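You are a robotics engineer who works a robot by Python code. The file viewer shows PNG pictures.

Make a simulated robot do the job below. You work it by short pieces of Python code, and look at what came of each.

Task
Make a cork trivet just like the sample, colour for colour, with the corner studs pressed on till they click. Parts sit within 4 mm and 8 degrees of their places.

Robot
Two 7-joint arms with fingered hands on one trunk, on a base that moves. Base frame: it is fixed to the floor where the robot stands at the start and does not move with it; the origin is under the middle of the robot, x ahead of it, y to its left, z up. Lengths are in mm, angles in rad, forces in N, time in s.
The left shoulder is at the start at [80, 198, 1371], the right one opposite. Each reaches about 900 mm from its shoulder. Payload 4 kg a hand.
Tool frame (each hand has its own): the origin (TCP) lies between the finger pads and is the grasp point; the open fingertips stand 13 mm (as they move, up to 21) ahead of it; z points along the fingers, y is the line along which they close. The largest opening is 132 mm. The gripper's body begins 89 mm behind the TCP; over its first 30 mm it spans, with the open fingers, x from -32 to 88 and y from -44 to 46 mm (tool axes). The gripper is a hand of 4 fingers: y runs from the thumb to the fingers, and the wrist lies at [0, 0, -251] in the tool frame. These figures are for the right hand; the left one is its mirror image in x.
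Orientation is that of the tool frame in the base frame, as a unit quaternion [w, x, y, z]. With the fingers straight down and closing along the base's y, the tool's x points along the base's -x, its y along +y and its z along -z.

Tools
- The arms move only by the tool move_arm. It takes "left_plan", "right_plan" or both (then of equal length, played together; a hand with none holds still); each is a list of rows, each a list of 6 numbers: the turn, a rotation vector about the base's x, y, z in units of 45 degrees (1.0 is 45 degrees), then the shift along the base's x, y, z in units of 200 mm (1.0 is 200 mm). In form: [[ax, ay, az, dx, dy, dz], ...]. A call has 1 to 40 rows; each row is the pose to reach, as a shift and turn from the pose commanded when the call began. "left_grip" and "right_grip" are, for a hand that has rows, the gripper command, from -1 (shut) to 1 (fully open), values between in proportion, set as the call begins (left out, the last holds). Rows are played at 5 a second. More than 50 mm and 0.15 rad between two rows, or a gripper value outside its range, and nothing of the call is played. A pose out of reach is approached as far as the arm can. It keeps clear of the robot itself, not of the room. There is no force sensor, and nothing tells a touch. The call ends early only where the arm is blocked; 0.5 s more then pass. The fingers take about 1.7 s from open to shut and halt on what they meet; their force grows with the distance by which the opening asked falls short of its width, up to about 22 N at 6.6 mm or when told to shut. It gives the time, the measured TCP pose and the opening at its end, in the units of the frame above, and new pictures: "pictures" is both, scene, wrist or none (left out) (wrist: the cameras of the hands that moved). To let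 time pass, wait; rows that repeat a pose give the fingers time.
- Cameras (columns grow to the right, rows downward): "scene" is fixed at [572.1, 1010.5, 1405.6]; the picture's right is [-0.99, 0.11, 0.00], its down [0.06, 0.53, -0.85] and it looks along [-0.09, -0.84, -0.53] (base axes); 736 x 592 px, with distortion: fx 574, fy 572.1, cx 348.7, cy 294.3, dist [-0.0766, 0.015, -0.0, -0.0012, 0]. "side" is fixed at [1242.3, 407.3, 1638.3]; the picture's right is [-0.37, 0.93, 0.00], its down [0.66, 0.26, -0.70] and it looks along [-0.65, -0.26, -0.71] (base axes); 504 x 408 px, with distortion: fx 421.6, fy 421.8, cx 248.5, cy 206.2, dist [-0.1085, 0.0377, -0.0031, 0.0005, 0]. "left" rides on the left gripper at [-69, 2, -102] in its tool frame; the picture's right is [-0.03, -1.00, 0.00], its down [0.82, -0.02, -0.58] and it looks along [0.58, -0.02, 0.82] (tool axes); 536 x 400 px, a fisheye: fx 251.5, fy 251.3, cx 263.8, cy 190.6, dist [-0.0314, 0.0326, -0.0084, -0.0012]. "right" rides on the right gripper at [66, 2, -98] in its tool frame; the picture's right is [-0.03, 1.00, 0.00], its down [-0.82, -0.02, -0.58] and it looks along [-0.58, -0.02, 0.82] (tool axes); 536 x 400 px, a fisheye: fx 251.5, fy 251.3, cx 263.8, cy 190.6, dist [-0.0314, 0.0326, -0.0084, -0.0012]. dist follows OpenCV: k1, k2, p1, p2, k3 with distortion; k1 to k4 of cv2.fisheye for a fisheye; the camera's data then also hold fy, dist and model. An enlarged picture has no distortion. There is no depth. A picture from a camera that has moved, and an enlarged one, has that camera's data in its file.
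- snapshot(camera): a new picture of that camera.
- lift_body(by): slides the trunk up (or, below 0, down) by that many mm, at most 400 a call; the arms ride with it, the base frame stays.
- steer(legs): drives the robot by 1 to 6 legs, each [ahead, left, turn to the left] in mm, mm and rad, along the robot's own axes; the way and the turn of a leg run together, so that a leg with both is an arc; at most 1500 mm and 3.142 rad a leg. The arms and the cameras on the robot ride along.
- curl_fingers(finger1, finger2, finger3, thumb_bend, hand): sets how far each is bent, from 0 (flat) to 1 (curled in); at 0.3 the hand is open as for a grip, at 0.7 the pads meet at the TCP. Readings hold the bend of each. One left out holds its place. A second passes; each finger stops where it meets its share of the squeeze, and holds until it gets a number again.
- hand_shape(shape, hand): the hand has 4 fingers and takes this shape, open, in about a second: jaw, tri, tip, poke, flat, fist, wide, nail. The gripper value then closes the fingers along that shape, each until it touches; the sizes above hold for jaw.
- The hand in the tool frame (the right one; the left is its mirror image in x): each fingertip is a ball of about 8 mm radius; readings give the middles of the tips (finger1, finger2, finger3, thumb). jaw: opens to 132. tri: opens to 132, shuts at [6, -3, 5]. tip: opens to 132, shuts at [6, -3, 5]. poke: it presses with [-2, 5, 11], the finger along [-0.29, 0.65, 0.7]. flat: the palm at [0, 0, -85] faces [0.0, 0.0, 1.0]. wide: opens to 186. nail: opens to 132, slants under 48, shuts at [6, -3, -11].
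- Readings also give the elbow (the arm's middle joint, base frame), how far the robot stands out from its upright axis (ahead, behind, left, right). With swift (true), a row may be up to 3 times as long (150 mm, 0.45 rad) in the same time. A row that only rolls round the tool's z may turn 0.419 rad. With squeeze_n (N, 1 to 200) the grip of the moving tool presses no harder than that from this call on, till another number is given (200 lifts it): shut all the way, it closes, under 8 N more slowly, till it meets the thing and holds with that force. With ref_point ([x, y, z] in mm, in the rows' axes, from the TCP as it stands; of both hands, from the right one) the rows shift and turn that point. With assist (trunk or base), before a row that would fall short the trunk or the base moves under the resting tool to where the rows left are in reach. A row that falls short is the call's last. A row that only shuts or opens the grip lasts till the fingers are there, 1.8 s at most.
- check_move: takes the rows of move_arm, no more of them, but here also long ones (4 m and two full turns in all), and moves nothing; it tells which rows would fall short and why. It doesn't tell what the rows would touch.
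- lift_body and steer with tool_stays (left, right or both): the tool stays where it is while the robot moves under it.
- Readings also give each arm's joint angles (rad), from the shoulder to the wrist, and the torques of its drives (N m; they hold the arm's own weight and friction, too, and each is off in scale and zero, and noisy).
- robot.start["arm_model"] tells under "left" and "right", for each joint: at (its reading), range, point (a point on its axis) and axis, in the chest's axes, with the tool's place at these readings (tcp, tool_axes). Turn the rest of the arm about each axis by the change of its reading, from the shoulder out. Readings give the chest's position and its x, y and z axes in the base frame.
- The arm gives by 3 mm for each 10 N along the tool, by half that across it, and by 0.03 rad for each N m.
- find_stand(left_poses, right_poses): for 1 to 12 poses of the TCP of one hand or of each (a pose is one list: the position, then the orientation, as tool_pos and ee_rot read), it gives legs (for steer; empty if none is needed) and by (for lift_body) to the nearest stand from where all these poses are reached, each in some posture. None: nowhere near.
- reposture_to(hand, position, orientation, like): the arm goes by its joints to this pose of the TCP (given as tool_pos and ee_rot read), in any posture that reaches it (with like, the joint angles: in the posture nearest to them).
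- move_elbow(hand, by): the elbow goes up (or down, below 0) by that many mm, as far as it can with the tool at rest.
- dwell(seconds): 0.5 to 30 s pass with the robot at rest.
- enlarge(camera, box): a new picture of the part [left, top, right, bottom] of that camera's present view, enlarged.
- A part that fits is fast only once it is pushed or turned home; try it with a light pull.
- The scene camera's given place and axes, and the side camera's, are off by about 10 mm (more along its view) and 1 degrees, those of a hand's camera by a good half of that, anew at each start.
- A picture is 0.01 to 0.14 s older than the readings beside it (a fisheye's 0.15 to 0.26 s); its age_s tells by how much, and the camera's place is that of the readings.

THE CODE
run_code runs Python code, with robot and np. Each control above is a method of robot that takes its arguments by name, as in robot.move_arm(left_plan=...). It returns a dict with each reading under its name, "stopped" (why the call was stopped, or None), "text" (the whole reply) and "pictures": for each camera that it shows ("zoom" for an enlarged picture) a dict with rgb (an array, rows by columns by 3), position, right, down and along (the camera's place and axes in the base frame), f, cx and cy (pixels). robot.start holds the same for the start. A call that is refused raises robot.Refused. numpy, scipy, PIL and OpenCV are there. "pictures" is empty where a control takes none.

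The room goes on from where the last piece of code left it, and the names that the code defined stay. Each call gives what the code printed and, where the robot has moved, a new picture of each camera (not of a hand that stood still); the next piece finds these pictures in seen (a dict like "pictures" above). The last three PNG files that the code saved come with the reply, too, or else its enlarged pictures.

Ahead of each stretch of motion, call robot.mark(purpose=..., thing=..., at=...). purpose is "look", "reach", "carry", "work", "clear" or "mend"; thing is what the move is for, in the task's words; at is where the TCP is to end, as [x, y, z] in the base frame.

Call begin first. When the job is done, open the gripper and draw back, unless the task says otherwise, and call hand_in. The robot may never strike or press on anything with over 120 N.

Request:
begin()

```text
The code runs in /workdir/runs/start0.
time: 0.0
left_tool_pos: [228.9, 448.8, 986.8]
left_ee_rot: [0.0, 0.0, 1.0, 0.0]
left_width: 131.9
left_shape: jaw
left_bend: [0.3, 0.3, 0.3, 0.3]
left_fingertips: [[-17.6, 73.8, 5.5], [18.2, 74.0, 5.1], [17.3, -74.5, 4.4], [-17.5, -73.9, 4.9]]
left_joint angles: [1.038, -0.78, 1.353, 1.477, 1.888, 2.815, 2.421]
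left_joint torques: [-0.75, 4.56, 13.05, 5.29, -0.07, -0.06, 0.0]
left_elbow: [84.3, 199.9, 1127.3]
right_tool_pos: [382.5, -66.8, 1035.0]
right_ee_rot: [0.001, -0.001, 1.0, 0.001]
right_width: 131.8
right_shape: jaw
right_bend: [0.3, 0.3, 0.3, 0.3]
right_fingertips: [[17.7, 74.1, 4.4], [-18.0, 74.3, 4.3], [-17.8, -73.6, 4.6], [19.1, -73.7, 5.2]]
right_joint angles: [-0.408, -0.738, 1.66, 1.143, 1.847, 2.861, 0.684]
right_joint torques: [0.2, 5.55, 8.4, 6.28, -0.01, -0.04, -0.06]
right_elbow: [118.5, -182.2, 1174.2]
trunk travel left (down, up): [-780.0, 60.0]
robot x, y, heading: [2.5, 1.7, -0.002]
stands out: [443.0, 275.0, 532.0, 316.0]
chest position: [2.2, 1.6, 1370.9]
chest axes: [[1.0, 0.0, -0.0009], [0.0, 1.0, -0.0006], [0.0009, 0.0006, 1.0]]
at 0 s; pictures: scene, right, left, side
```

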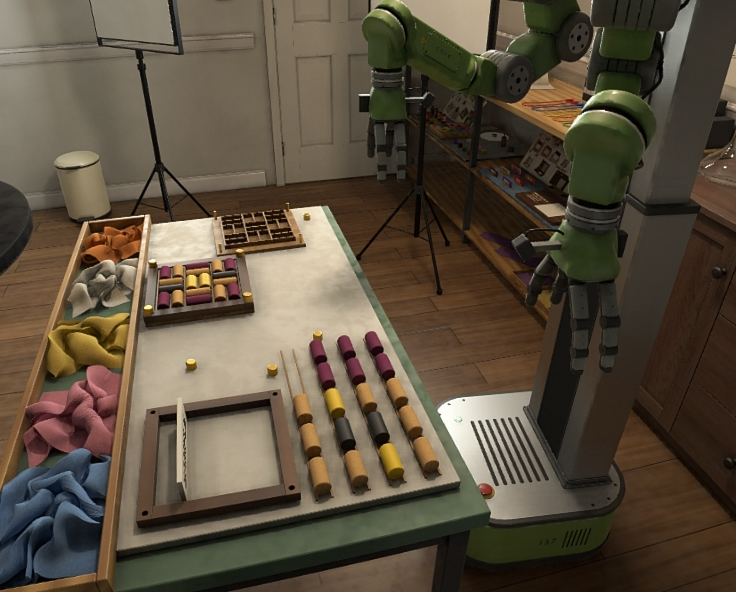

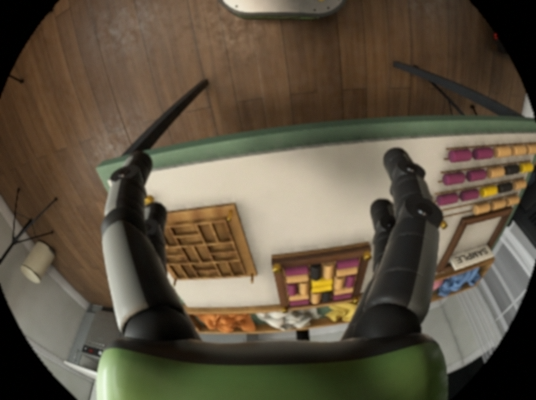

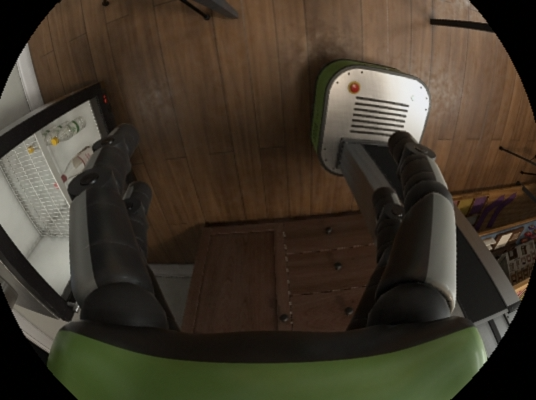

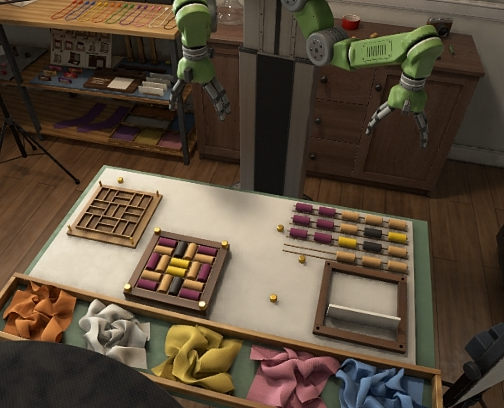

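```python
print(robot.start.keys())
from PIL import Image
import cv2
def save(p,name,s=1):
    im=Image.fromarray(p['rgb'])
    if s!=1: im=im.resize((int(im.width*s),int(im.height*s)),Image.LANCZOS)
    im.save(name)
Z={}
for k,(c,b) in {'a':('scene',[130,235,270,335]),'b':('scene',[195,185,325,265]),'c':('scene',[120,310,470,560])}.items():
    r=robot.enlarge(camera=c,box=b)
    p=r['pictures']['zoom'];Z[k]=p
    print({kk:vv for kk,vv in p.items() if kk!='rgb'},p['rgb'].shape)
    save(p,k+'.png')
```

```text
dict_keys(['stopped', 'text', 'time', 'left_tool_pos', 'left_ee_rot', 'left_width', 'left_shape', 'left_bend', 'left_fingertips', 'left_joint angles', 'left_joint torques', 'left_elbow', 'right_tool_pos', 'right_ee_rot', 'right_width', 'right_shape', 'right_bend', 'right_fingertips', 'right_joint angles', 'right_joint torques', 'right_elbow', 'trunk travel left (down, up)', 'robot x, y, heading', 'stands out', 'chest position', 'chest axes', 'pictures', 'arm_model'])
{'position': array([ 572.1, 1010.5, 1405.6]), 'right': array([-0.994 ,  0.1096,  0.    ]), 'down': array([ 0.0583,  0.5287, -0.8468]), 'along': array([-0.0928, -0.8417, -0.5319]), 'f': 2970.4, 'cx': 1143.4, 'cy': 343.1, 'age_s': 0.082} (589, 736, 3)
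{'position': array([ 572.1, 1010.5, 1405.6]), 'right': array([-0.994 ,  0.1096,  0.    ]), 'down': array([ 0.0583,  0.5287, -0.8468]), 'along': array([-0.0928, -0.8417, -0.5319]), 'f': 3221.4, 'cx': 868.9, 'cy': 686.9, 'age_s': 0.082} (589, 736, 3)
{'position': array([ 572.1, 1010.5, 1405.6]), 'right': array([-0.994 ,  0.1096,  0.    ]), 'down': array([ 0.0583,  0.5287, -0.8468]), 'along': array([-0.0928, -0.8417, -0.5319]), 'f': 1177.7, 'cx': 481.5, 'cy': -2.9, 'age_s': 0.082} (589, 736, 3)
at 0 s; pictures: a.png, b.png, c.png
```

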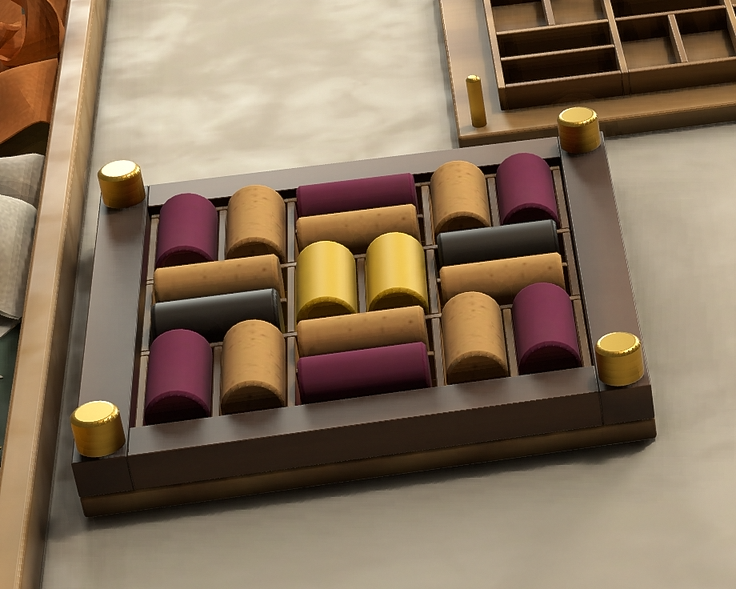

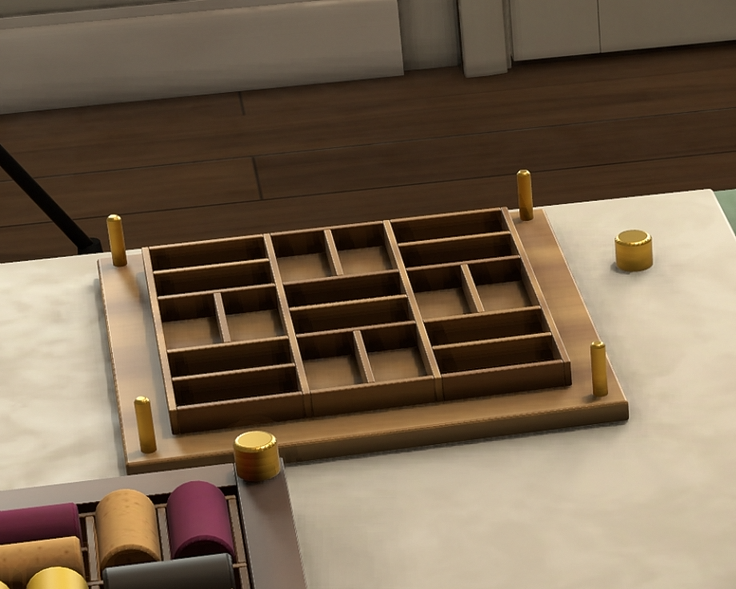

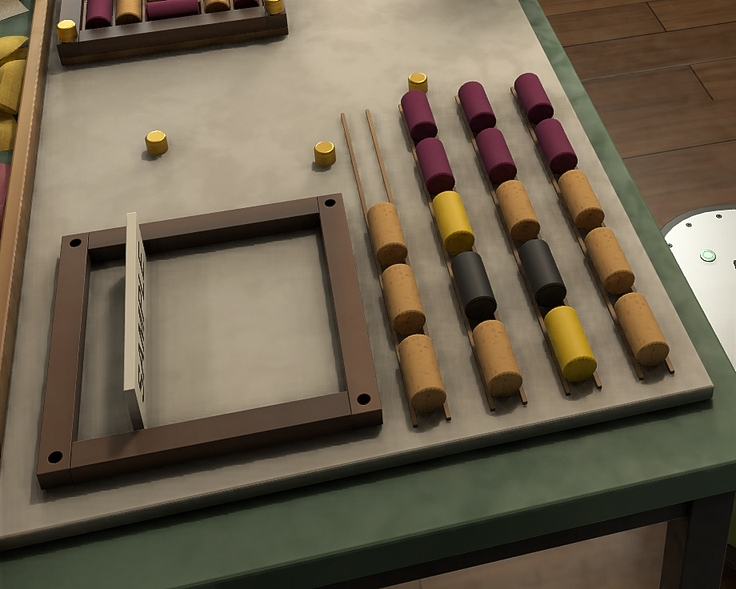

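```python
for k,(c,b) in {'d':('side',[110,215,245,325]),'e':('side',[55,165,175,260]),'f':('side',[260,190,430,370])}.items():
    r=robot.enlarge(camera=c,box=b)
    p=r['pictures']['zoom'];Z[k]=p
    print({kk:vv for kk,vv in p.items() if kk!='rgb'},p['rgb'].shape)
    save(p,k+'.png')
print(robot.start['arm_model'])
for c,p in robot.start['pictures'].items(): print(c,{kk:vv for kk,vv in p.items() if kk!='rgb'})
```

```text
{'position': array([1242.3,  407.3, 1638.3]), 'right': array([-0.3677,  0.93  ,  0.    ]), 'down': array([ 0.6645,  0.2627, -0.6996]), 'along': array([-0.6506, -0.2572, -0.7145]), 'f': 1525.3, 'cx': 514.4, 'cy': -32.0, 'age_s': 0.068} (408, 504, 3)
{'position': array([1242.3,  407.3, 1638.3]), 'right': array([-0.3677,  0.93  ,  0.    ]), 'down': array([ 0.6645,  0.2627, -0.6996]), 'along': array([-0.6506, -0.2572, -0.7145]), 'f': 1702.8, 'cx': 801.8, 'cy': 176.6, 'age_s': 0.068} (408, 504, 3)
{'position': array([1242.3,  407.3, 1638.3]), 'right': array([-0.3677,  0.93  ,  0.    ]), 'down': array([ 0.6645,  0.2627, -0.6996]), 'along': array([-0.6506, -0.2572, -0.7145]), 'f': 922.4, 'cx': 33.4, 'cy': 35.5, 'age_s': 0.068} (408, 504, 3)
{'left': {'at': [1.03882, -0.77981, 1.35333, 1.47585, 1.88827, 2.81591, 2.42025], 'range': [[-1.8675, 1.8675], [-1.15192, 2.16421], [-0.45379, 1.65806], [0.03491, 2.56563], [-2.86234, 2.86234], [-2.86234, 2.86234], [-3.00197, 3.00197]], 'point': [[78.7, 196.7, 100.4], [78.8, 196.7, 0.3], [19.0, 95.0, -119.2], [80.7, 199.7, -240.6], [133.1, 288.7, -227.6], [226.4, 447.4, -131.9], [226.5, 447.4, -201.9]], 'axis': [[-0.0009, -0.0006, 1.0], [0.8618, -0.5072, 0.0004], [0.8618, -0.5072, 0.0004], [0.8618, -0.5072, 0.0004], [-0.4499, -0.7648, -0.4612], [-0.6506, -0.5723, 0.4992], [-0.0009, -0.0007, 1.0]], 'slides': [False, False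, False, False, False, False, False], 'tcp': [226.6, 447.5, -383.2], 'tool_axes': [[-1.0, -0.0001, -0.0009], [-0.0001, 1.0, 0.0007], [0.0009, 0.0007, -1.0]]}, 'right': {'at': [-0.40841, -0.7388, 1.65998, 1.14267, 1.84708, 2.86007, 0.68452], 'range': [[-1.8675, 1.8675], [-1.15192, 2.16421], [-0.45379, 1.65806], [0.03491, 2.56563], [-2.86234, 2.86234], [-2.86234, 2.86234], [-3.00197, 3.00197]], 'point': [[78.7, -198.4, 100.1], [78.8, -198.3, 0.1], [-24.8, -243.2, -124.2], [118.0, -181.4, -196.9], [212.5, -140.4, -182.3], [380.2, -67.9, -83.9], [380.5, -67.8, -153.9]], 'axis': [[0.0009, 0.0006, -1.0], [0.3972, -0.9177, -0.0002], [0.3972, -0.9177, -0.0002], [0.3972, -0.9177, -0.0002], [0.8079, 0.3496, 0.4744], [0.673, 0.5486, -0.4961], [0.0043, 0.0021, -1.0]], 'slides': [False, False, False, False, False, False, False], 'tcp': [381.2, -67.4, -335.2], 'tool_axes': [[-1.0, 0.0, -0.0043], [0.0, 1.0, 0.0021], [0.0043, 0.0021, -1.0]]}}
scene {'position': array([ 572.1, 1010.5, 1405.6]), 'right': array([-0.994 ,  0.1096,  0.    ]), 'down': array([ 0.0583,  0.5287, -0.8468]), 'along': array([-0.0928, -0.8417, -0.5319]), 'f': 574.0, 'cx': 348.7, 'cy': 294.3, 'fy': 572.1, 'dist': array([-0.0766,  0.015 , -0.    , -0.0012,  0.    ]), 'model': 'radial', 'age_s': 0.082}
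right {'position': array([ 318. ,  -64.1, 1133.1]), 'right': array([ 2.420e-02,  9.997e-01, -5.000e-04]), 'down': array([ 0.8149, -0.0195,  0.5793]), 'along': array([ 0.5791, -0.0145, -0.8151]), 'f': 251.5, 'cx': 263.8, 'cy': 190.6, 'fy': 251.3, 'dist': array([-0.0314,  0.0326, -0.0084, -0.0012]), 'model': 'fisheye', 'age_s': 0.204}
left {'position': array([ 297.3,  450. , 1089.3]), 'right': array([ 2.500e-02, -9.997e-01, -3.000e-04]), 'down': array([-0.8165, -0.0206,  0.577 ]), 'along': array([-0.5769, -0.0142, -0.8167]), 'f': 251.5, 'cx': 263.8, 'cy': 190.6, 'fy': 251.3, 'dist': array([-0.0314,  0.0326, -0.0084, -0.0012]), 'model': 'fisheye', 'age_s': 0.178}
side {'position': array([1242.3,  407.3, 1638.3]), 'right': array([-0.3677,  0.93  ,  0.    ]), 'down': array([ 0.6645,  0.2627, -0.6996]), 'along': array([-0.6506, -0.2572, -0.7145]), 'f': 421.6, 'cx': 248.5, 'cy': 206.2, 'fy': 421.8, 'dist': array([-0.1085,  0.0377, -0.0031,  0.0005,  0.    ]), 'model': 'radial', 'age_s': 0.068}
at 0 s; pictures: d.png, e.png, f.png
```

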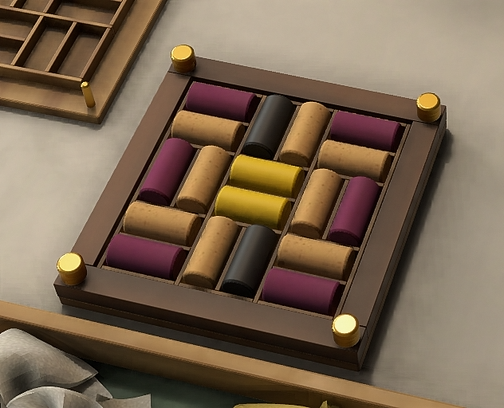

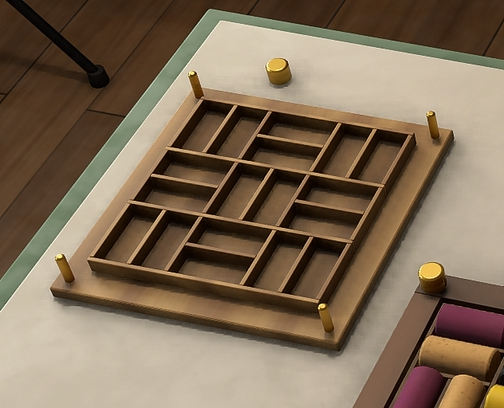

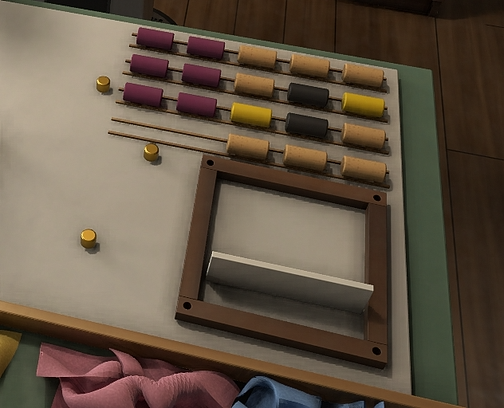

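```python
def ray(p,u,v):
    x=(u-p['cx'])/p['f']; y=(v-p['cy'])/p.get('fy',p['f'])
    m=p.get('model')
    if m=='fisheye':
        q=cv2.fisheye.undistortPoints(np.array([[[x,y]]],float),np.eye(3),np.array(p['dist'],float))[0,0]; x,y=q
    elif m=='radial':
        q=cv2.undistortPoints(np.array([[[x,y]]],float),np.eye(3),np.array(p['dist'],float))[0,0]; x,y=q
    d=p['right']*x+p['down']*y+p['along']
    return np.array(p['position'],float),d/np.linalg.norm(d)
def tri(*obs):
    A=np.zeros((3,3));b=np.zeros(3);rs=[]
    for p,u,v in obs:
        o,d=ray(p,u,v);M=np.eye(3)-np.outer(d,d);A+=M;b+=M@o;rs.append((o,M))
    X=np.linalg.solve(A,b)
    return X,[round(float(np.linalg.norm(M@(X-o))),1) for o,M in rs]
np.set_printoptions(precision=1,suppress=True,linewidth=160)
for n,o in {
's--':[(Z['a'],578,115),(Z['d'],181,52)],'s-+':[(Z['a'],618,342),(Z['d'],429,101)],
's+-':[(Z['a'],120,168),(Z['d'],69,262)],'s++':[(Z['a'],96,411),(Z['d'],345,326)],
'p--':[(Z['b'],524,173),(Z['e'],193,74)],'p-+':[(Z['b'],598,345),(Z['e'],432,114)],
'p+-':[(Z['b'],114,218),(Z['e'],60,257)],'p++':[(Z['b'],142,400),(Z['e'],323,306)],
'st0':[(Z['b'],633,236),(Z['e'],277,65)],
'h--':[(Z['c'],330,202),(Z['f'],209,162)],'h-+':[(Z['c'],364,399),(Z['f'],376,198)],
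'h+-':[(Z['c'],75,242),(Z['f'],187,305)],'h++':[(Z['c'],55,457),(Z['f'],376,351)],
'st1':[(Z['c'],417,77),(Z['f'],103,81)],'st2':[(Z['c'],324,147),(Z['f'],151,149)],'st3':[(Z['c'],156,136),(Z['f'],88,235)],
'sign-':[(Z['c'],131,213),(Z['f'],212,255)],'sign+':[(Z['c'],129,389),(Z['f'],373,288)],
'mat--':[(Z['b'],711,189),(Z['e'],221,21)],'mat-+':[(Z['c'],713,387),(Z['f'],397,69)],
}.items(): print(n,*tri(*o))
for k,(c,b) in {'g':('right',[135,180,275,300]),'h':('right',[260,230,390,320]),'i':('right',[420,125,536,290])}.items():
    r=robot.enlarge(camera=c,box=b)
    p=r['pictures']['zoom'];Z[k]=p
    print({kk:vv for kk,vv in p.items() if kk!='rgb'},p['rgb'].shape)
    save(p,k+'.png')
```

```text
s-- [682.2 -60.7 850.4] [1.6, 1.6]
s-+ [659.7 115.4 851.4] [1.9, 1.9]
s+- [856.2 -37.2 850.2] [1.0, 1.0]
s++ [833.7 138.1 850.3] [1.7, 1.7]
p-- [ 579.5 -309.7  844.8] [2.4, 2.4]
p-+ [ 554.1 -134.6  845.3] [2.5, 2.5]
p+- [ 753.4 -284.3  844.2] [1.2, 1.2]
p++ [ 727.7 -109.1  845. ] [1.2, 1.2]
st0 [ 534.4 -275.8  827.4] [2.8, 2.8]
h-- [611.4 362.4 827.9] [1.4, 1.4]
h-+ [591.4 537.1 826.1] [1.2, 1.2]
h+- [786.  384.5 829.2] [0.5, 0.5]
h++ [766.4 558.5 827.8] [0.1, 0.1]
st1 [540.1 217.2 827.2] [2.6, 2.6]
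st2 [616.2 298.5 826.7] [1.8, 1.8]
st3 [745.7 270.3 826.9] [1.2, 1.2]
sign- [742.7 393.7 859.2] [1.2, 1.2]
sign+ [722.7 542.1 859.6] [0.4, 0.4]
mat-- [ 495.7 -354.5  813.5] [3.0, 3.0]
mat-+ [376.7 539.6 810.4] [1.9, 1.9]
{'position': array([ 318. ,  -64.1, 1133.1]), 'right': array([ 0.,  1., -0.]), 'down': array([ 0.8, -0. ,  0.6]), 'along': array([ 0.6, -0. , -0.8]), 'f': 810.8, 'cx': 497.0, 'cy': 75.3, 'age_s': 0.204} (536, 536, 3)
{'position': array([ 318. ,  -64.1, 1133.1]), 'right': array([ 0.,  1., -0.]), 'down': array([ 0.8, -0. ,  0.6]), 'along': array([ 0.6, -0. , -0.8]), 'f': 843.4, 'cx': 13.9, 'cy': -66.7, 'age_s': 0.204} (536, 536, 3)
{'position': array([ 318. ,  -64.1, 1133.1]), 'right': array([ 0.,  1., -0.]), 'down': array([ 0.8, -0. ,  0.6]), 'along': array([ 0.6, -0. , -0.8]), 'f': 125.0, 'cx': 267.8, 'cy': 267.8, 'age_s': 0.204} (536, 536, 3)
at 0 s; pictures: g.png, h.png, i.png
```

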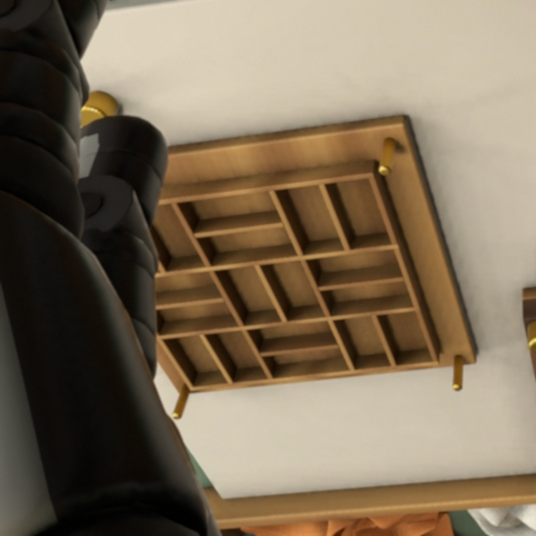

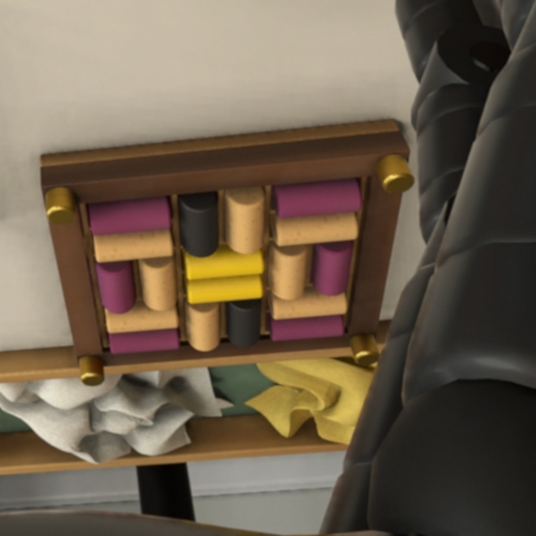

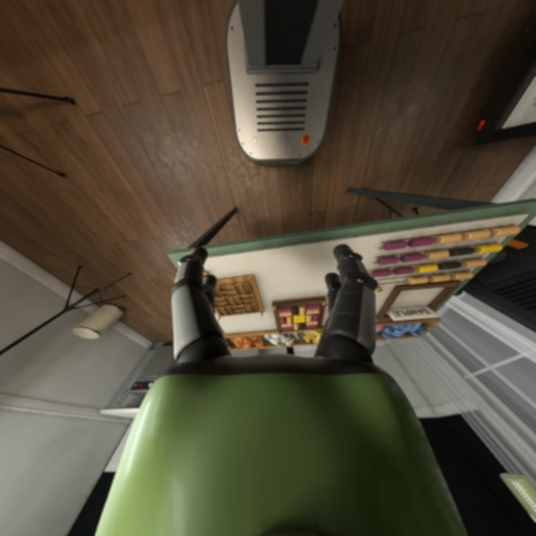

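```python
for k,(c,b) in {'j':('scene',[285,320,415,425]),'k':('scene',[295,400,450,510]),'l':('side',[283,195,353,262])}.items():
    r=robot.enlarge(camera=c,box=b)
    p=r['pictures']['zoom'];Z[k]=p
    print(k,p['f'],p['cx'],p['cy'],p['rgb'].shape)
    save(p,k+'.png',1 if c=='scene' else 1.5)
```

```text
j 3185.1 360.2 -143.0 (589, 736, 3)
k 2691.3 253.9 -469.4 (589, 736, 3)
l 2548.7 -171.1 67.4 (408, 504, 3)
at 0 s; pictures: j.png, k.png, l.png
```

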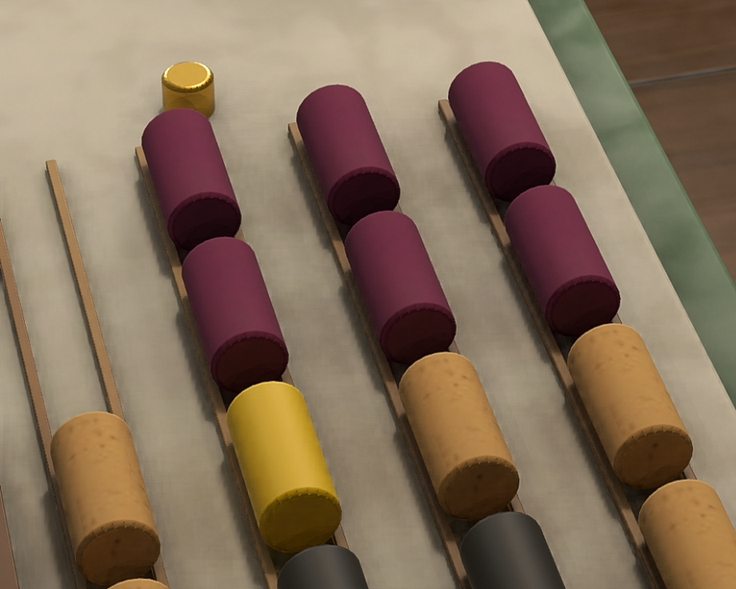

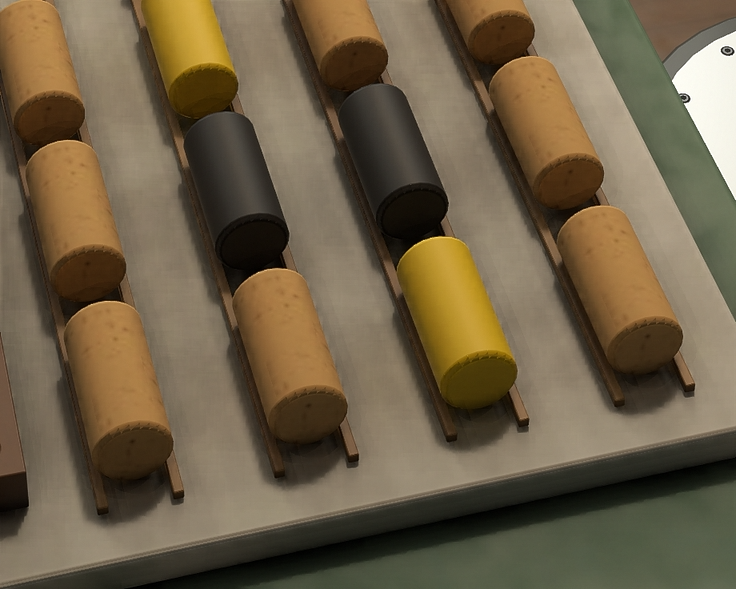

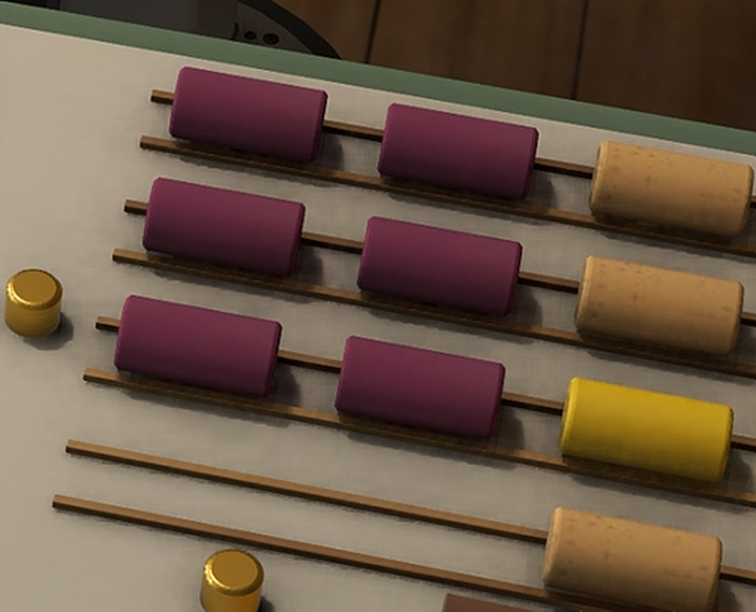

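```python
for k,(c,b) in {'m':('scene',[500,215,660,385]),'n':('side',[160,45,245,130]),'o':('scene',[335,80,445,190])}.items():
    r=robot.enlarge(camera=c,box=b)
    p=r['pictures']['zoom'];Z[k]=p
    print(k,p['f'],p['cx'],p['cy'],p['rgb'].shape)
    save(p,k+'.png',1 if c=='scene' else 1.5)
```

```text
m 1930.9 -425.9 274.5 (589, 736, 3)
n 1967.0 470.4 764.0 (408, 504, 3)
o 2993.4 149.0 1136.0 (589, 736, 3)
at 0 s; pictures: m.png, n.png, o.png
```

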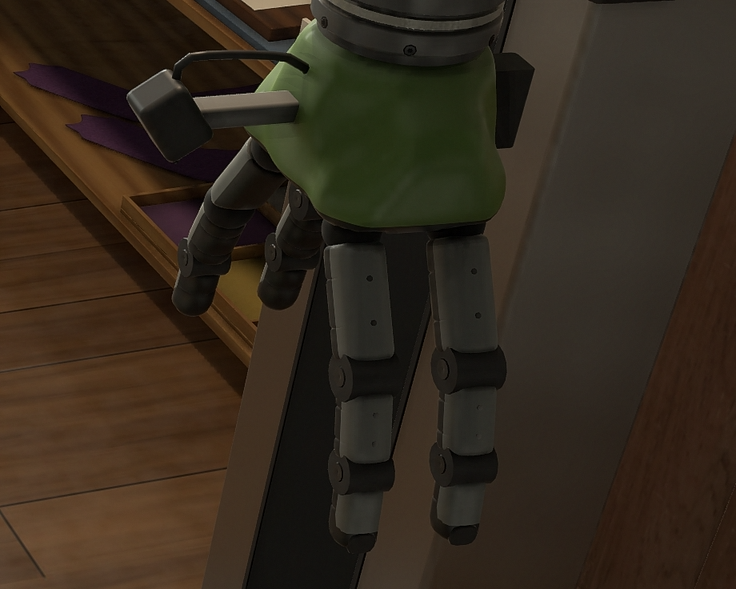

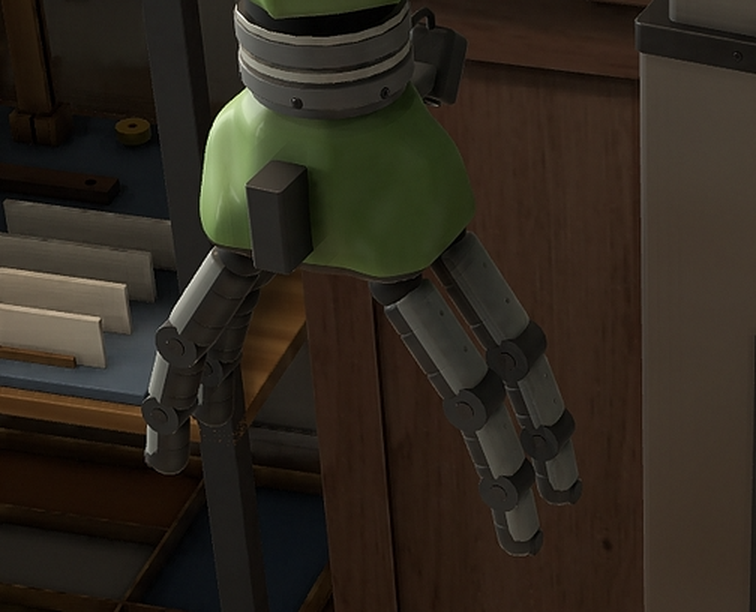

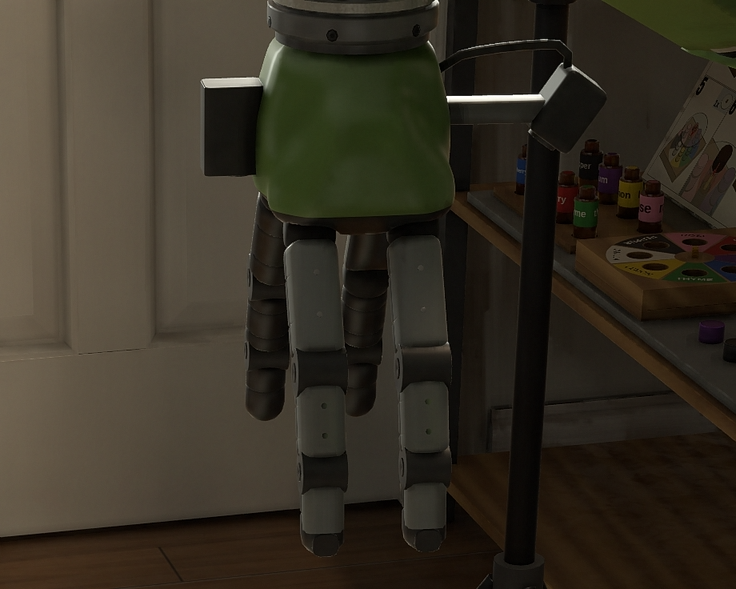

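```python
def proj(p,X):
    X=np.atleast_2d(np.array(X,float))-p['position']
    x=X@p['right'];y=X@p['down'];z=X@p['along']
    m=p.get('model')
    if m=='fisheye':
        r=np.hypot(x,y);th=np.arctan2(r,z);k=p['dist']
        td=th*(1+k[0]*th**2+k[1]*th**4+k[2]*th**6+k[3]*th**8);s=td/np.maximum(r,1e-9);a=x*s;b=y*s
    else:
        a=x/z;b=y/z
        if m=='radial':
            k1,k2,p1,p2,k3=p['dist'];r2=a*a+b*b;g=1+k1*r2+k2*r2**2+k3*r2**3
            a,b=a*g+2*p1*a*b+p2*(r2+2*a*a),b*g+p1*(r2+2*b*b)+2*p2*a*b
    return np.c_[a*p['f']+p['cx'],b*p.get('fy',p['f'])+p['cy']]
def onz(p,u,v,z):
    o,d=ray(p,u,v);return o+d*(z-o[2])/d[2]
L=Z['l']
for n,(u,v) in {'c00a':(176,100),'c00b':(326,124),'c01a':(384,137),'c01b':(537,163),'c02a':(594,176),'c10a':(149,213),'c10b':(303,238),'c20a':(120,332),'c20b':(280,358),'c21a':(340,373),'c22a':(566,416),'c22b':(732,442),'c32a':(549,547),'c32b':(720,575)}.items():
    print(n,onz(L,u/1.5,v/1.5,830))
K=Z['k']
for n,(u,v) in {'y_l':(440,378),'y_r':(517,366),'n_l':(96,456),'n_r':(173,445),'n2l':(607,352),'n2r':(683,340)}.items(): print(n,onz(K,u,v,823))
for n,(u,v) in {'r0':(103,507),'r1':(178,492),'r2':(280,470),'r3':(353,455),'r4':(451,434),'r5':(523,419),'r6':(619,399),'r7':(689,384)}.items(): print(n,onz(K,u,v,814))
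for n,o in {
'plate top ++':[(Z['b'],127,461),(Z['e'],337,344)],'plate top -+':[(Z['b'],628,402),(Z['e'],453,131)],'plate top +-':[(Z['b'],99,257),(Z['e'],51,289)],
'plate bot ++':[(Z['b'],128,475),(Z['e'],338,353)],
'wall top ++':[(Z['b'],169,408),(Z['e'],323,303)],'wall top -+':[(Z['b'],571,361),(Z['e'],415,135)],'wall top +-':[(Z['b'],142,247),(Z['e'],88,260)],'wall top --':[(Z['b'],507,208),(Z['e'],201,98)],
'fr top ++':[(Z['c'],37,474),(Z['f'],387,364)],'fr top -+':[(Z['c'],381,408),(Z['f'],386,193)],'fr top --':[(Z['c'],340,193),(Z['f'],202,153)],'fr top +-':[(Z['c'],62,236),(Z['f'],176,315)],
'sfr top ++':[(Z['a'],73,461),(Z['d'],358,346)],'sfr top -+':[(Z['a'],651,386),(Z['d'],447,107)],'sfr top +-':[(Z['a'],100,192),(Z['d'],52,284)],
}.items(): print(n,*tri(*o))
for k,(c,b) in {'p':('scene',[110,430,230,540]),'q':('scene',[215,375,335,510]),'r':('right',[175,195,265,285])}.items():
    r=robot.enlarge(camera=c,box=b)
    p=r['pictures']['zoom'];Z[k]=p
    print(k,p['f'],p['cx'],p['cy'],p['rgb'].shape)
    save(p,k+'.png',1 if c=='scene' else 1.5)
```

```text
c00a [458.8 235.3 830. ]
c00b [452.  279.2 830. ]
c01a [450.9 296.4 830. ]
c01b [444.8 340.6 830. ]
c02a [443.8 357.2 830. ]
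c10a [505.3 241.4 830. ]
c10b [498.4 285.3 830. ]
c20a [551.6 247.4 830. ]
c20b [544.3 291.6 830. ]
c21a [543.5 308.5 830. ]
c22a [535.7 370.2 830. ]
c22b [528.1 414.3 830. ]
c32a [581.7 376.3 830. ]
c32b [574.3 420.4 830. ]
y_l [467.6 523.4 823. ]
y_r [446.1 521.6 823. ]
n_l [561.9 538.8 823. ]
n_r [541.5 537.5 823. ]
n2l [420.7 519.6 823. ]
n2r [399.  517.8 823. ]
r0 [560.9 548.  814. ]
r1 [540.9 545.4 814. ]
r2 [513.4 541.4 814. ]
r3 [493.5 538.8 814. ]
r4 [466.2 534.8 814. ]
r5 [446.  532.1 814. ]
r6 [418.7 528.3 814. ]
r7 [398.4 525.4 814. ]
plate top ++ [735.7 -99.2 823.6] [2.2, 2.2]
plate top -+ [ 543.7 -128.1  822.7] [2.8, 2.8]
plate top +- [ 763.5 -291.6  822.6] [2.0, 2.0]
plate bot ++ [736.6 -99.6 816.8] [2.9, 2.9]
wall top ++ [ 719.5 -116.5  836.7] [2.0, 2.0]
wall top -+ [ 565.4 -143.3  833.8] [3.4, 3.4]
wall top +- [ 742.3 -275.5  833.9] [1.5, 1.5]
wall top -- [ 587.9 -300.9  832.4] [2.5, 2.5]
fr top ++ [774.8 569.1 827.5] [0.8, 0.8]
fr top -+ [581.7 545.8 827.2] [1.4, 1.4]
fr top -- [603.6 352.9 828.2] [0.5, 0.5]
fr top +- [797.6 376.6 827.2] [1.8, 1.8]
sfr top ++ [839.7 149.2 839.8] [0.5, 0.5]
sfr top -+ [649.3 123.5 837.3] [2.2, 2.2]
sfr top +- [867.3 -45.3 836.3] [0.4, 0.4]
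p 2917.2 1293.3 -697.1 (589, 736, 3)
q 2440.7 685.1 -344.9 (589, 736, 3)
r 1346.1 527.4 -24.0 (536, 536, 3)
at 0 s; pictures: p.png, q.png, r.png
```

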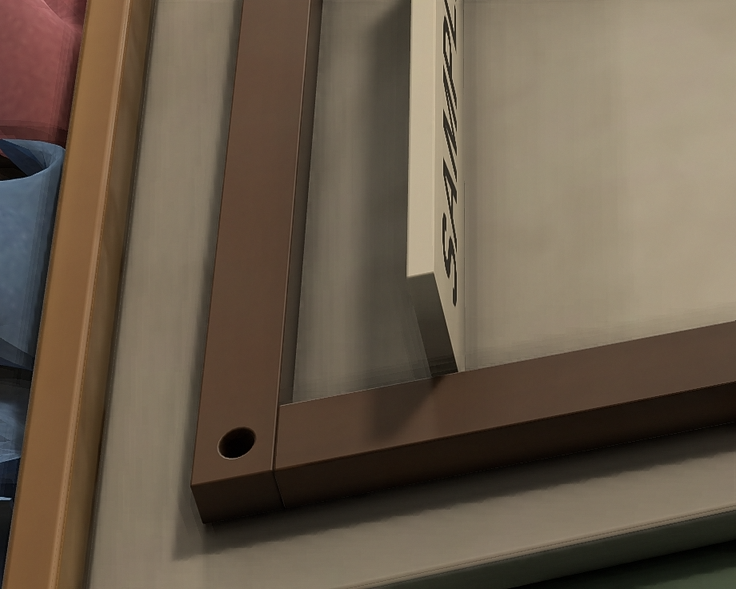

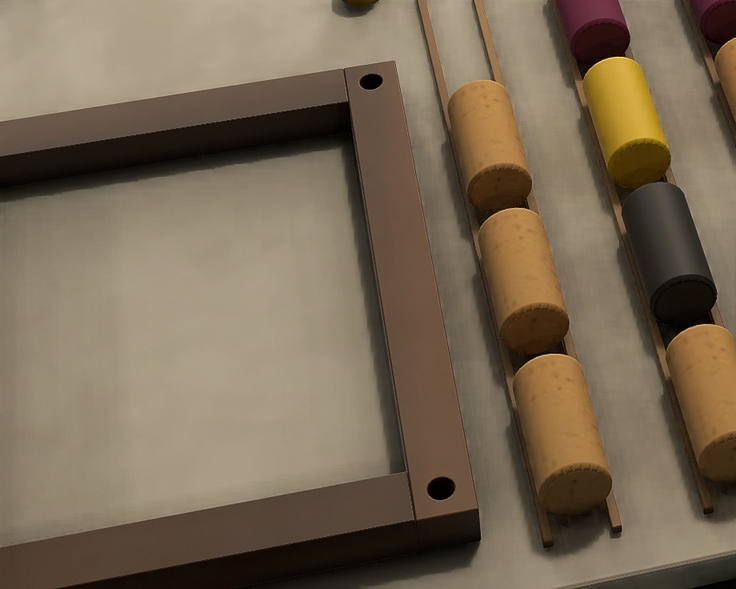

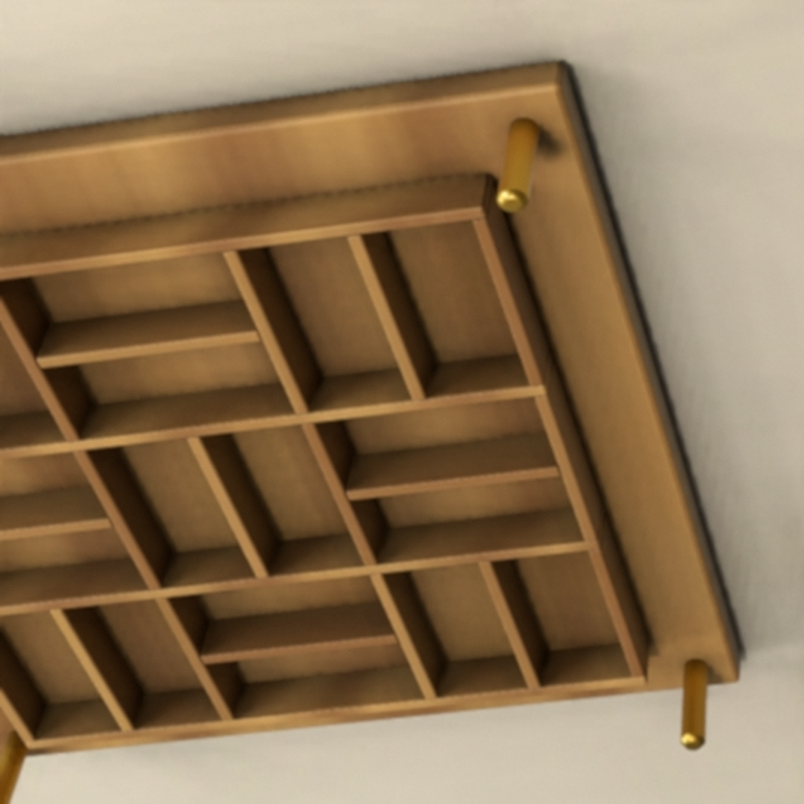

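```python
from scipy.spatial.transform import Rotation as Rot
from scipy.optimize import least_squares
I=Z['i'];S0=robot.start['pictures']
print('foot R',onz(I,237,209,0),'foot L',onz(I,350,190,0))
print('estop',tri((I,305,139),(S0['scene'],486,489),(S0['left'],354,87)))
for n,(u,v) in {'front':(284,163),'r':(232,120),'l':(337,115),'fl':(320,155),'fr':(250,157)}.items(): print(n,onz(I,u,v,230))
print('fridge',tri((I,481,124),(S0['left'],106,99)))
print('table corners',onz(I,168,253,800),onz(S0['scene'],488,512,800))
AM=robot.start['arm_model']['right']
def fk(q):
    R=np.eye(3);t=np.zeros(3);pts=[]
    for i in range(7):
        a=np.array(AM['axis'][i]);a=a/np.linalg.norm(a);p=np.array(AM['point'][i])
        pts.append(R@p+t)
        Ri=Rot.from_rotvec(a*(q[i]-AM['at'][i])).as_matrix()
        t=R@(p-Ri@p)+t;R=R@Ri
    return R@np.array(AM['tcp'])+t,R@np.array(AM['tool_axes']).T,pts
def Rz(d): return Rot.from_euler('z',d,degrees=True).as_matrix()
RD=np.diag([-1.,1,-1])
rng=np.array(AM['range']);mid=rng.mean(1);half=(rng[:,1]-rng[:,0])/2
def ik(P,yaw,base,q0=None):
    bx,by,h,cz=base
    p=Rz(-h)@(np.array(P)-[bx,by,cz]);Rt=Rz(yaw-h)@RD
    q0=np.array(AM['at']) if q0 is None else q0
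    def f(q):
        a,R,_=fk(q)
        return np.r_[a-p,300*Rot.from_matrix(R@Rt.T).as_rotvec(),0.5*((q-mid)/half)**4]
    s=least_squares(f,np.clip(q0,rng[:,0]+1e-3,rng[:,1]-1e-3),bounds=(rng[:,0],rng[:,1]))
    return s.x,np.linalg.norm(s.fun[:6])
np.set_printoptions(precision=2,suppress=True,linewidth=160)
tg={'frame':([698,373,830],7),'frameup':([698,373,910],7),'tray-y':([666,-297,840],8),'c00':([450,257,830],97),'c00up':([450,257,890],97),'c04':([418,500,830],97),'c34':([558,520,830],97),
'mid':([560,60,900],60),'pk far':([712,-265,860],98),'pk far8':([712,-265,860],8),'pin far':([753,-284,845],8),'pin near':([554,-134,845],8),'pk near up':([595,-150,890],98)}
for base in [(150,170,30,1371),(150,170,30,1291)]:
    print(base)
    for n,(P,y) in tg.items():
        q,e=ik(P,y,base);print('  ',n,q,round(e,1))
```

```text
foot R [ 515.8 -326.3    0. ] foot L [402.6 567.1   0. ]
estop (array([148.6, 130.2, 253.3]), [12.4, 14.5, 6.0])
front [247.9  27.1 230. ]
r [  82.4 -231.3  230. ]
l [ 78.7 269.5 230. ]
fl [219.4 219.8 230. ]
fr [ 218.3 -159.   230. ]
fridge (array([  79.1, 1204. ,   36.6]), [4.3, 4.3])
table corners [ 492.7 -369.7  800. ] [349.7 580.5 800. ]
(150, 170, 30, 1371)
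   frame [-0.2   0.49  0.08  1.05  2.49  1.98  1.52] 0.0
   frameup [-0.2   0.28  0.64  0.86  2.36  2.21  1.39] 0.0
   tray-y [ 1.29  0.38  0.13  1.2   2.42  2.11 -0.06] 0.0
   c00 [-0.5  -0.43  0.33  1.89  2.33  2.26  0.09] 0.0
   c00up [-0.5  -0.69  0.84  1.73  2.22  2.42 -0.02] 0.0
   c04 [-0.83  0.35  0.12  1.22  2.43  2.09  0.52] 0.0
   c34 [-0.58  0.64  0.05  0.84  2.56  1.85  0.4 ] 0.0
   mid [ 0.43 -0.73  0.86  1.79  2.19  2.46 -0.34] 0.0
   pk far [ 1.18  0.42  0.17  1.15  2.39  2.15 -1.54] 0.0
   pk far8 [1.18 0.42 0.16 1.16 2.39 2.16 0.03] 0.0
   pin far [1.16 0.64 0.06 0.87 2.52 1.92 0.18] 0.0
   pin near [ 1.15 -0.45  0.6   1.66  2.32  2.28 -0.02] 0.0
   pk near up [ 1.12 -0.54  1.07  1.29  2.3   2.3  -1.57] 0.0
(150, 170, 30, 1291)
   frame [-0.2   0.28  0.64  0.86  2.36  2.21  1.39] 0.0
   frameup [-0.2   0.19  1.09  0.56  2.28  2.34  1.3 ] 0.0
   tray-y [ 1.29  0.1   0.91  0.77  2.35  2.22 -0.12] 0.0
   c00 [-0.5  -0.75  0.97  1.69  2.18  2.47 -0.06] 0.0
   c00up [-0.5  -0.92  1.3   1.61  2.02  2.67 -0.21] 0.0
   c04 [-0.83  0.05  0.9   0.82  2.36  2.21  0.45] 0.0
   c34 [-0.58  0.54  0.28  0.95  2.36  2.2   0.21] 0.0
   mid [ 0.43 -0.97  1.33  1.67  1.98  2.72 -0.55] 0.0
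   pk far [ 1.18  0.15  0.95  0.68  2.34  2.24 -1.59] 0.0
   pk far8 [ 1.18  0.15  0.94  0.69  2.34  2.24 -0.03] 0.0
   pin far [1.16 0.49 0.44 0.84 2.36 2.21 0.01] 0.0
   pin near [ 1.15 -0.73  1.17  1.47  2.19  2.46 -0.15] 0.0
   pk near up [ 1.12 -0.64  1.38  1.23  2.09  2.59 -1.79] 0.0
at 0 s; pictures: none, as the robot has not moved
```

```python
def zoom(c,b,k=None,s=1,sv=True):
    r=robot.enlarge(camera=c,box=[int(round(v)) for v in b]);p=r['pictures']['zoom']
    p['cam']=c
    if c=='right' : p['tcp']=(np.array(ST['right_tool_pos']),np.array(ST['right_ee_rot']))
    if k: 
        Z[k]=p
        if sv: save(p,k+'.png',s)
    return p
ST=robot.start
for k in 'abcjkmopq': Z[k]['cam']='scene'
for k in 'defln': Z[k]['cam']='side'
for k in 'ghir': Z[k]['cam']='right';Z[k]['tcp']=(np.array(ST['right_tool_pos']),np.array(ST['right_ee_rot']))
zoom('side',[60,170,144,238],'t1',sv=False);zoom('side',[90,185,174,253],'t2',sv=False)
zoom('side',[305,245,420,360],'fr_side',sv=False);zoom('side',[335,200,419,280],'rk_side',sv=False)
zoom('scene',[125,375,315,535],'fr_scene',sv=False)
th=np.radians(30)
V=np.array([[np.sin(th)/th,-(1-np.cos(th))/th],[(1-np.cos(th))/th,np.sin(th)/th]])
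al=np.linalg.solve(V,[148,168]);print(al)
robot.mark(purpose='reach',thing='frame of the trivet',at=[514,303,1035])
ST=robot.steer(legs=[[float(al[0]),float(al[1]),float(th)]])
print(ST['text'])
```

```text
[188.59 125.4 ]
time: 2.4
left_tool_pos: [117.2, 674.1, 984.7]
left_ee_rot: [-0.001, -0.261, 0.965, 0.0]
left_width: 131.9
left_shape: jaw
left_bend: [0.3, 0.3, 0.3, 0.3]
left_fingertips: [[-17.6, 73.8, 5.5], [18.2, 74.0, 5.1], [17.3, -74.5, 4.4], [-17.5, -73.9, 4.9]]
left_joint angles: [1.038, -0.778, 1.354, 1.473, 1.887, 2.817, 2.419]
left_joint torques: [-1.01, 4.31, 13.47, 5.54, -0.09, -0.03, 0.0]
left_elbow: [115.7, 385.5, 1129.4]
right_tool_pos: [510.8, 307.2, 1034.3]
right_ee_rot: [0.0, -0.262, 0.965, 0.0]
right_width: 131.8
right_shape: jaw
right_bend: [0.3, 0.3, 0.3, 0.3]
right_fingertips: [[17.7, 74.1, 4.4], [-18.0, 74.3, 4.3], [-17.8, -73.6, 4.6], [19.1, -73.7, 5.2]]
right_joint angles: [-0.408, -0.738, 1.662, 1.14, 1.847, 2.861, 0.684]
right_joint torques: [-0.15, 5.25, 8.57, 6.05, 0.01, -0.06, -0.07]
right_elbow: [341.3, 72.2, 1174.2]
trunk travel left (down, up): [-780.0, 60.0]
robot x, y, heading: [144.5, 168.2, 0.527]
stands out: [445.0, 275.0, 533.0, 314.0]
chest position: [148.3, 172.5, 1370.8]
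chest axes: [[0.8636, 0.5041, -0.0019], [-0.5041, 0.8636, -0.0017], [0.0008, 0.0024, 1.0]]
at 2 s; pictures: scene, right, left, side, 022_zoom.png, 023_zoom.png, 024_zoom.png
```

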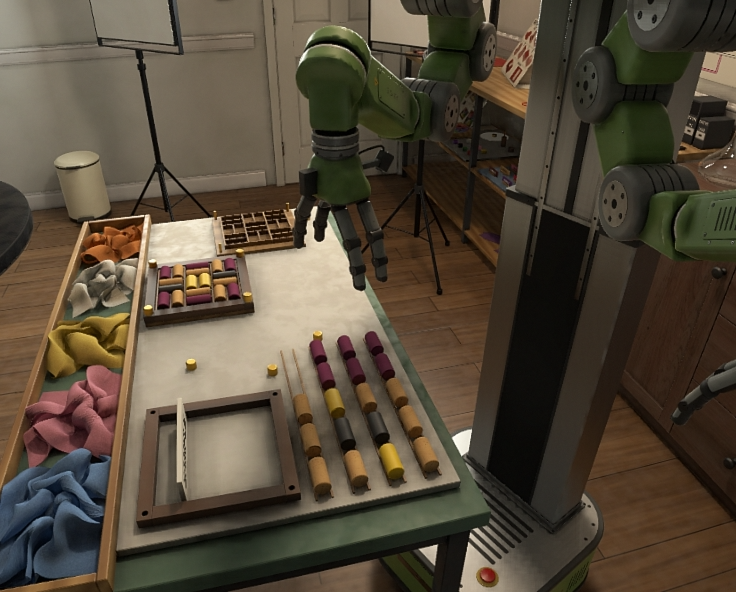

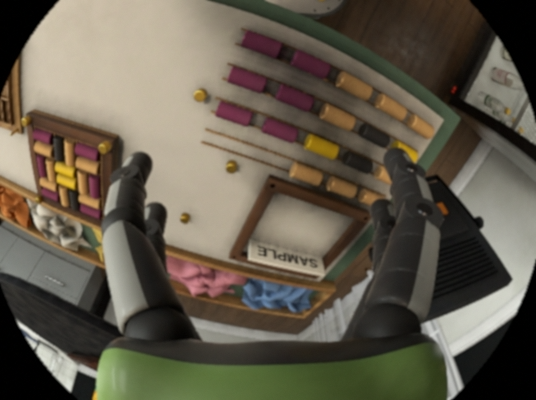

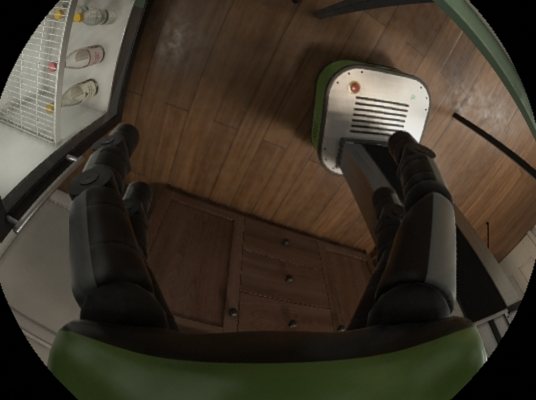

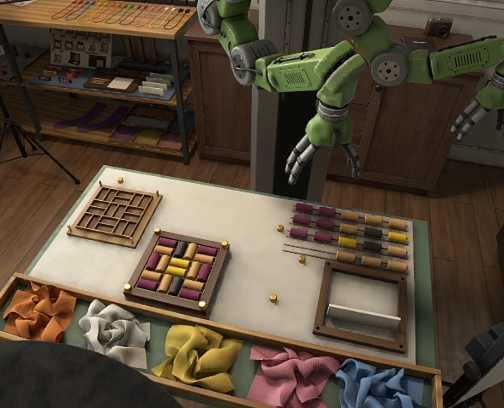

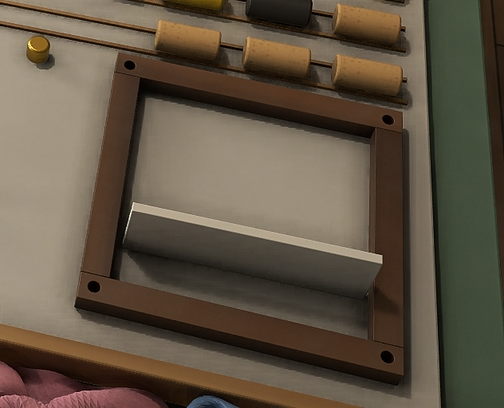

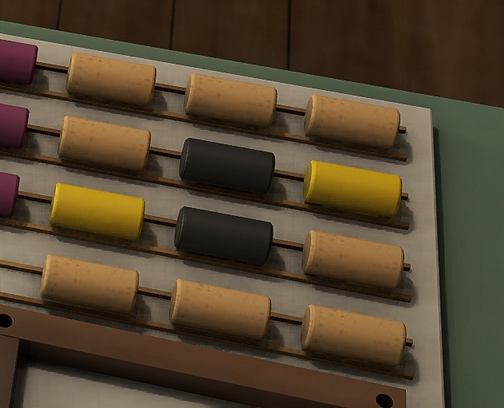

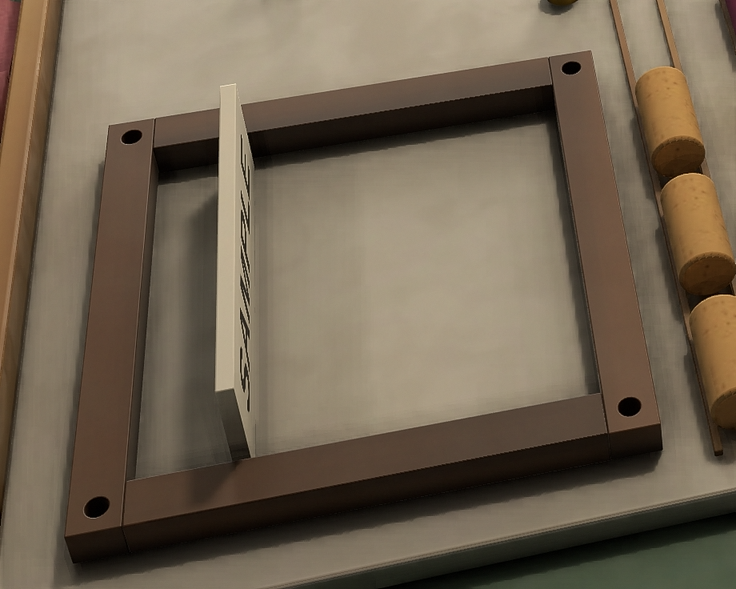

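```python
for k,b in {'u':[220,165,385,300],'v':[170,20,330,180],'w':[10,95,130,225]}.items():
    p=zoom('right',b,k,s=1.5);print(k,p['f'],p['cx'],p['cy'],p['position'],p['along'],p['right'])
```

```text
u 706.3 133.6 125.6 [ 453.7  274.5 1132.4] [ 0.51  0.28 -0.82] [-0.48  0.88 -0.  ]
v 647.6 316.9 563.1 [ 453.7  274.5 1132.4] [ 0.51  0.28 -0.82] [-0.48  0.88 -0.  ]
w 453.1 806.3 369.4 [ 453.7  274.5 1132.4] [ 0.51  0.28 -0.82] [-0.48  0.88 -0.  ]
at 2 s; pictures: u.png, v.png, w.png
```

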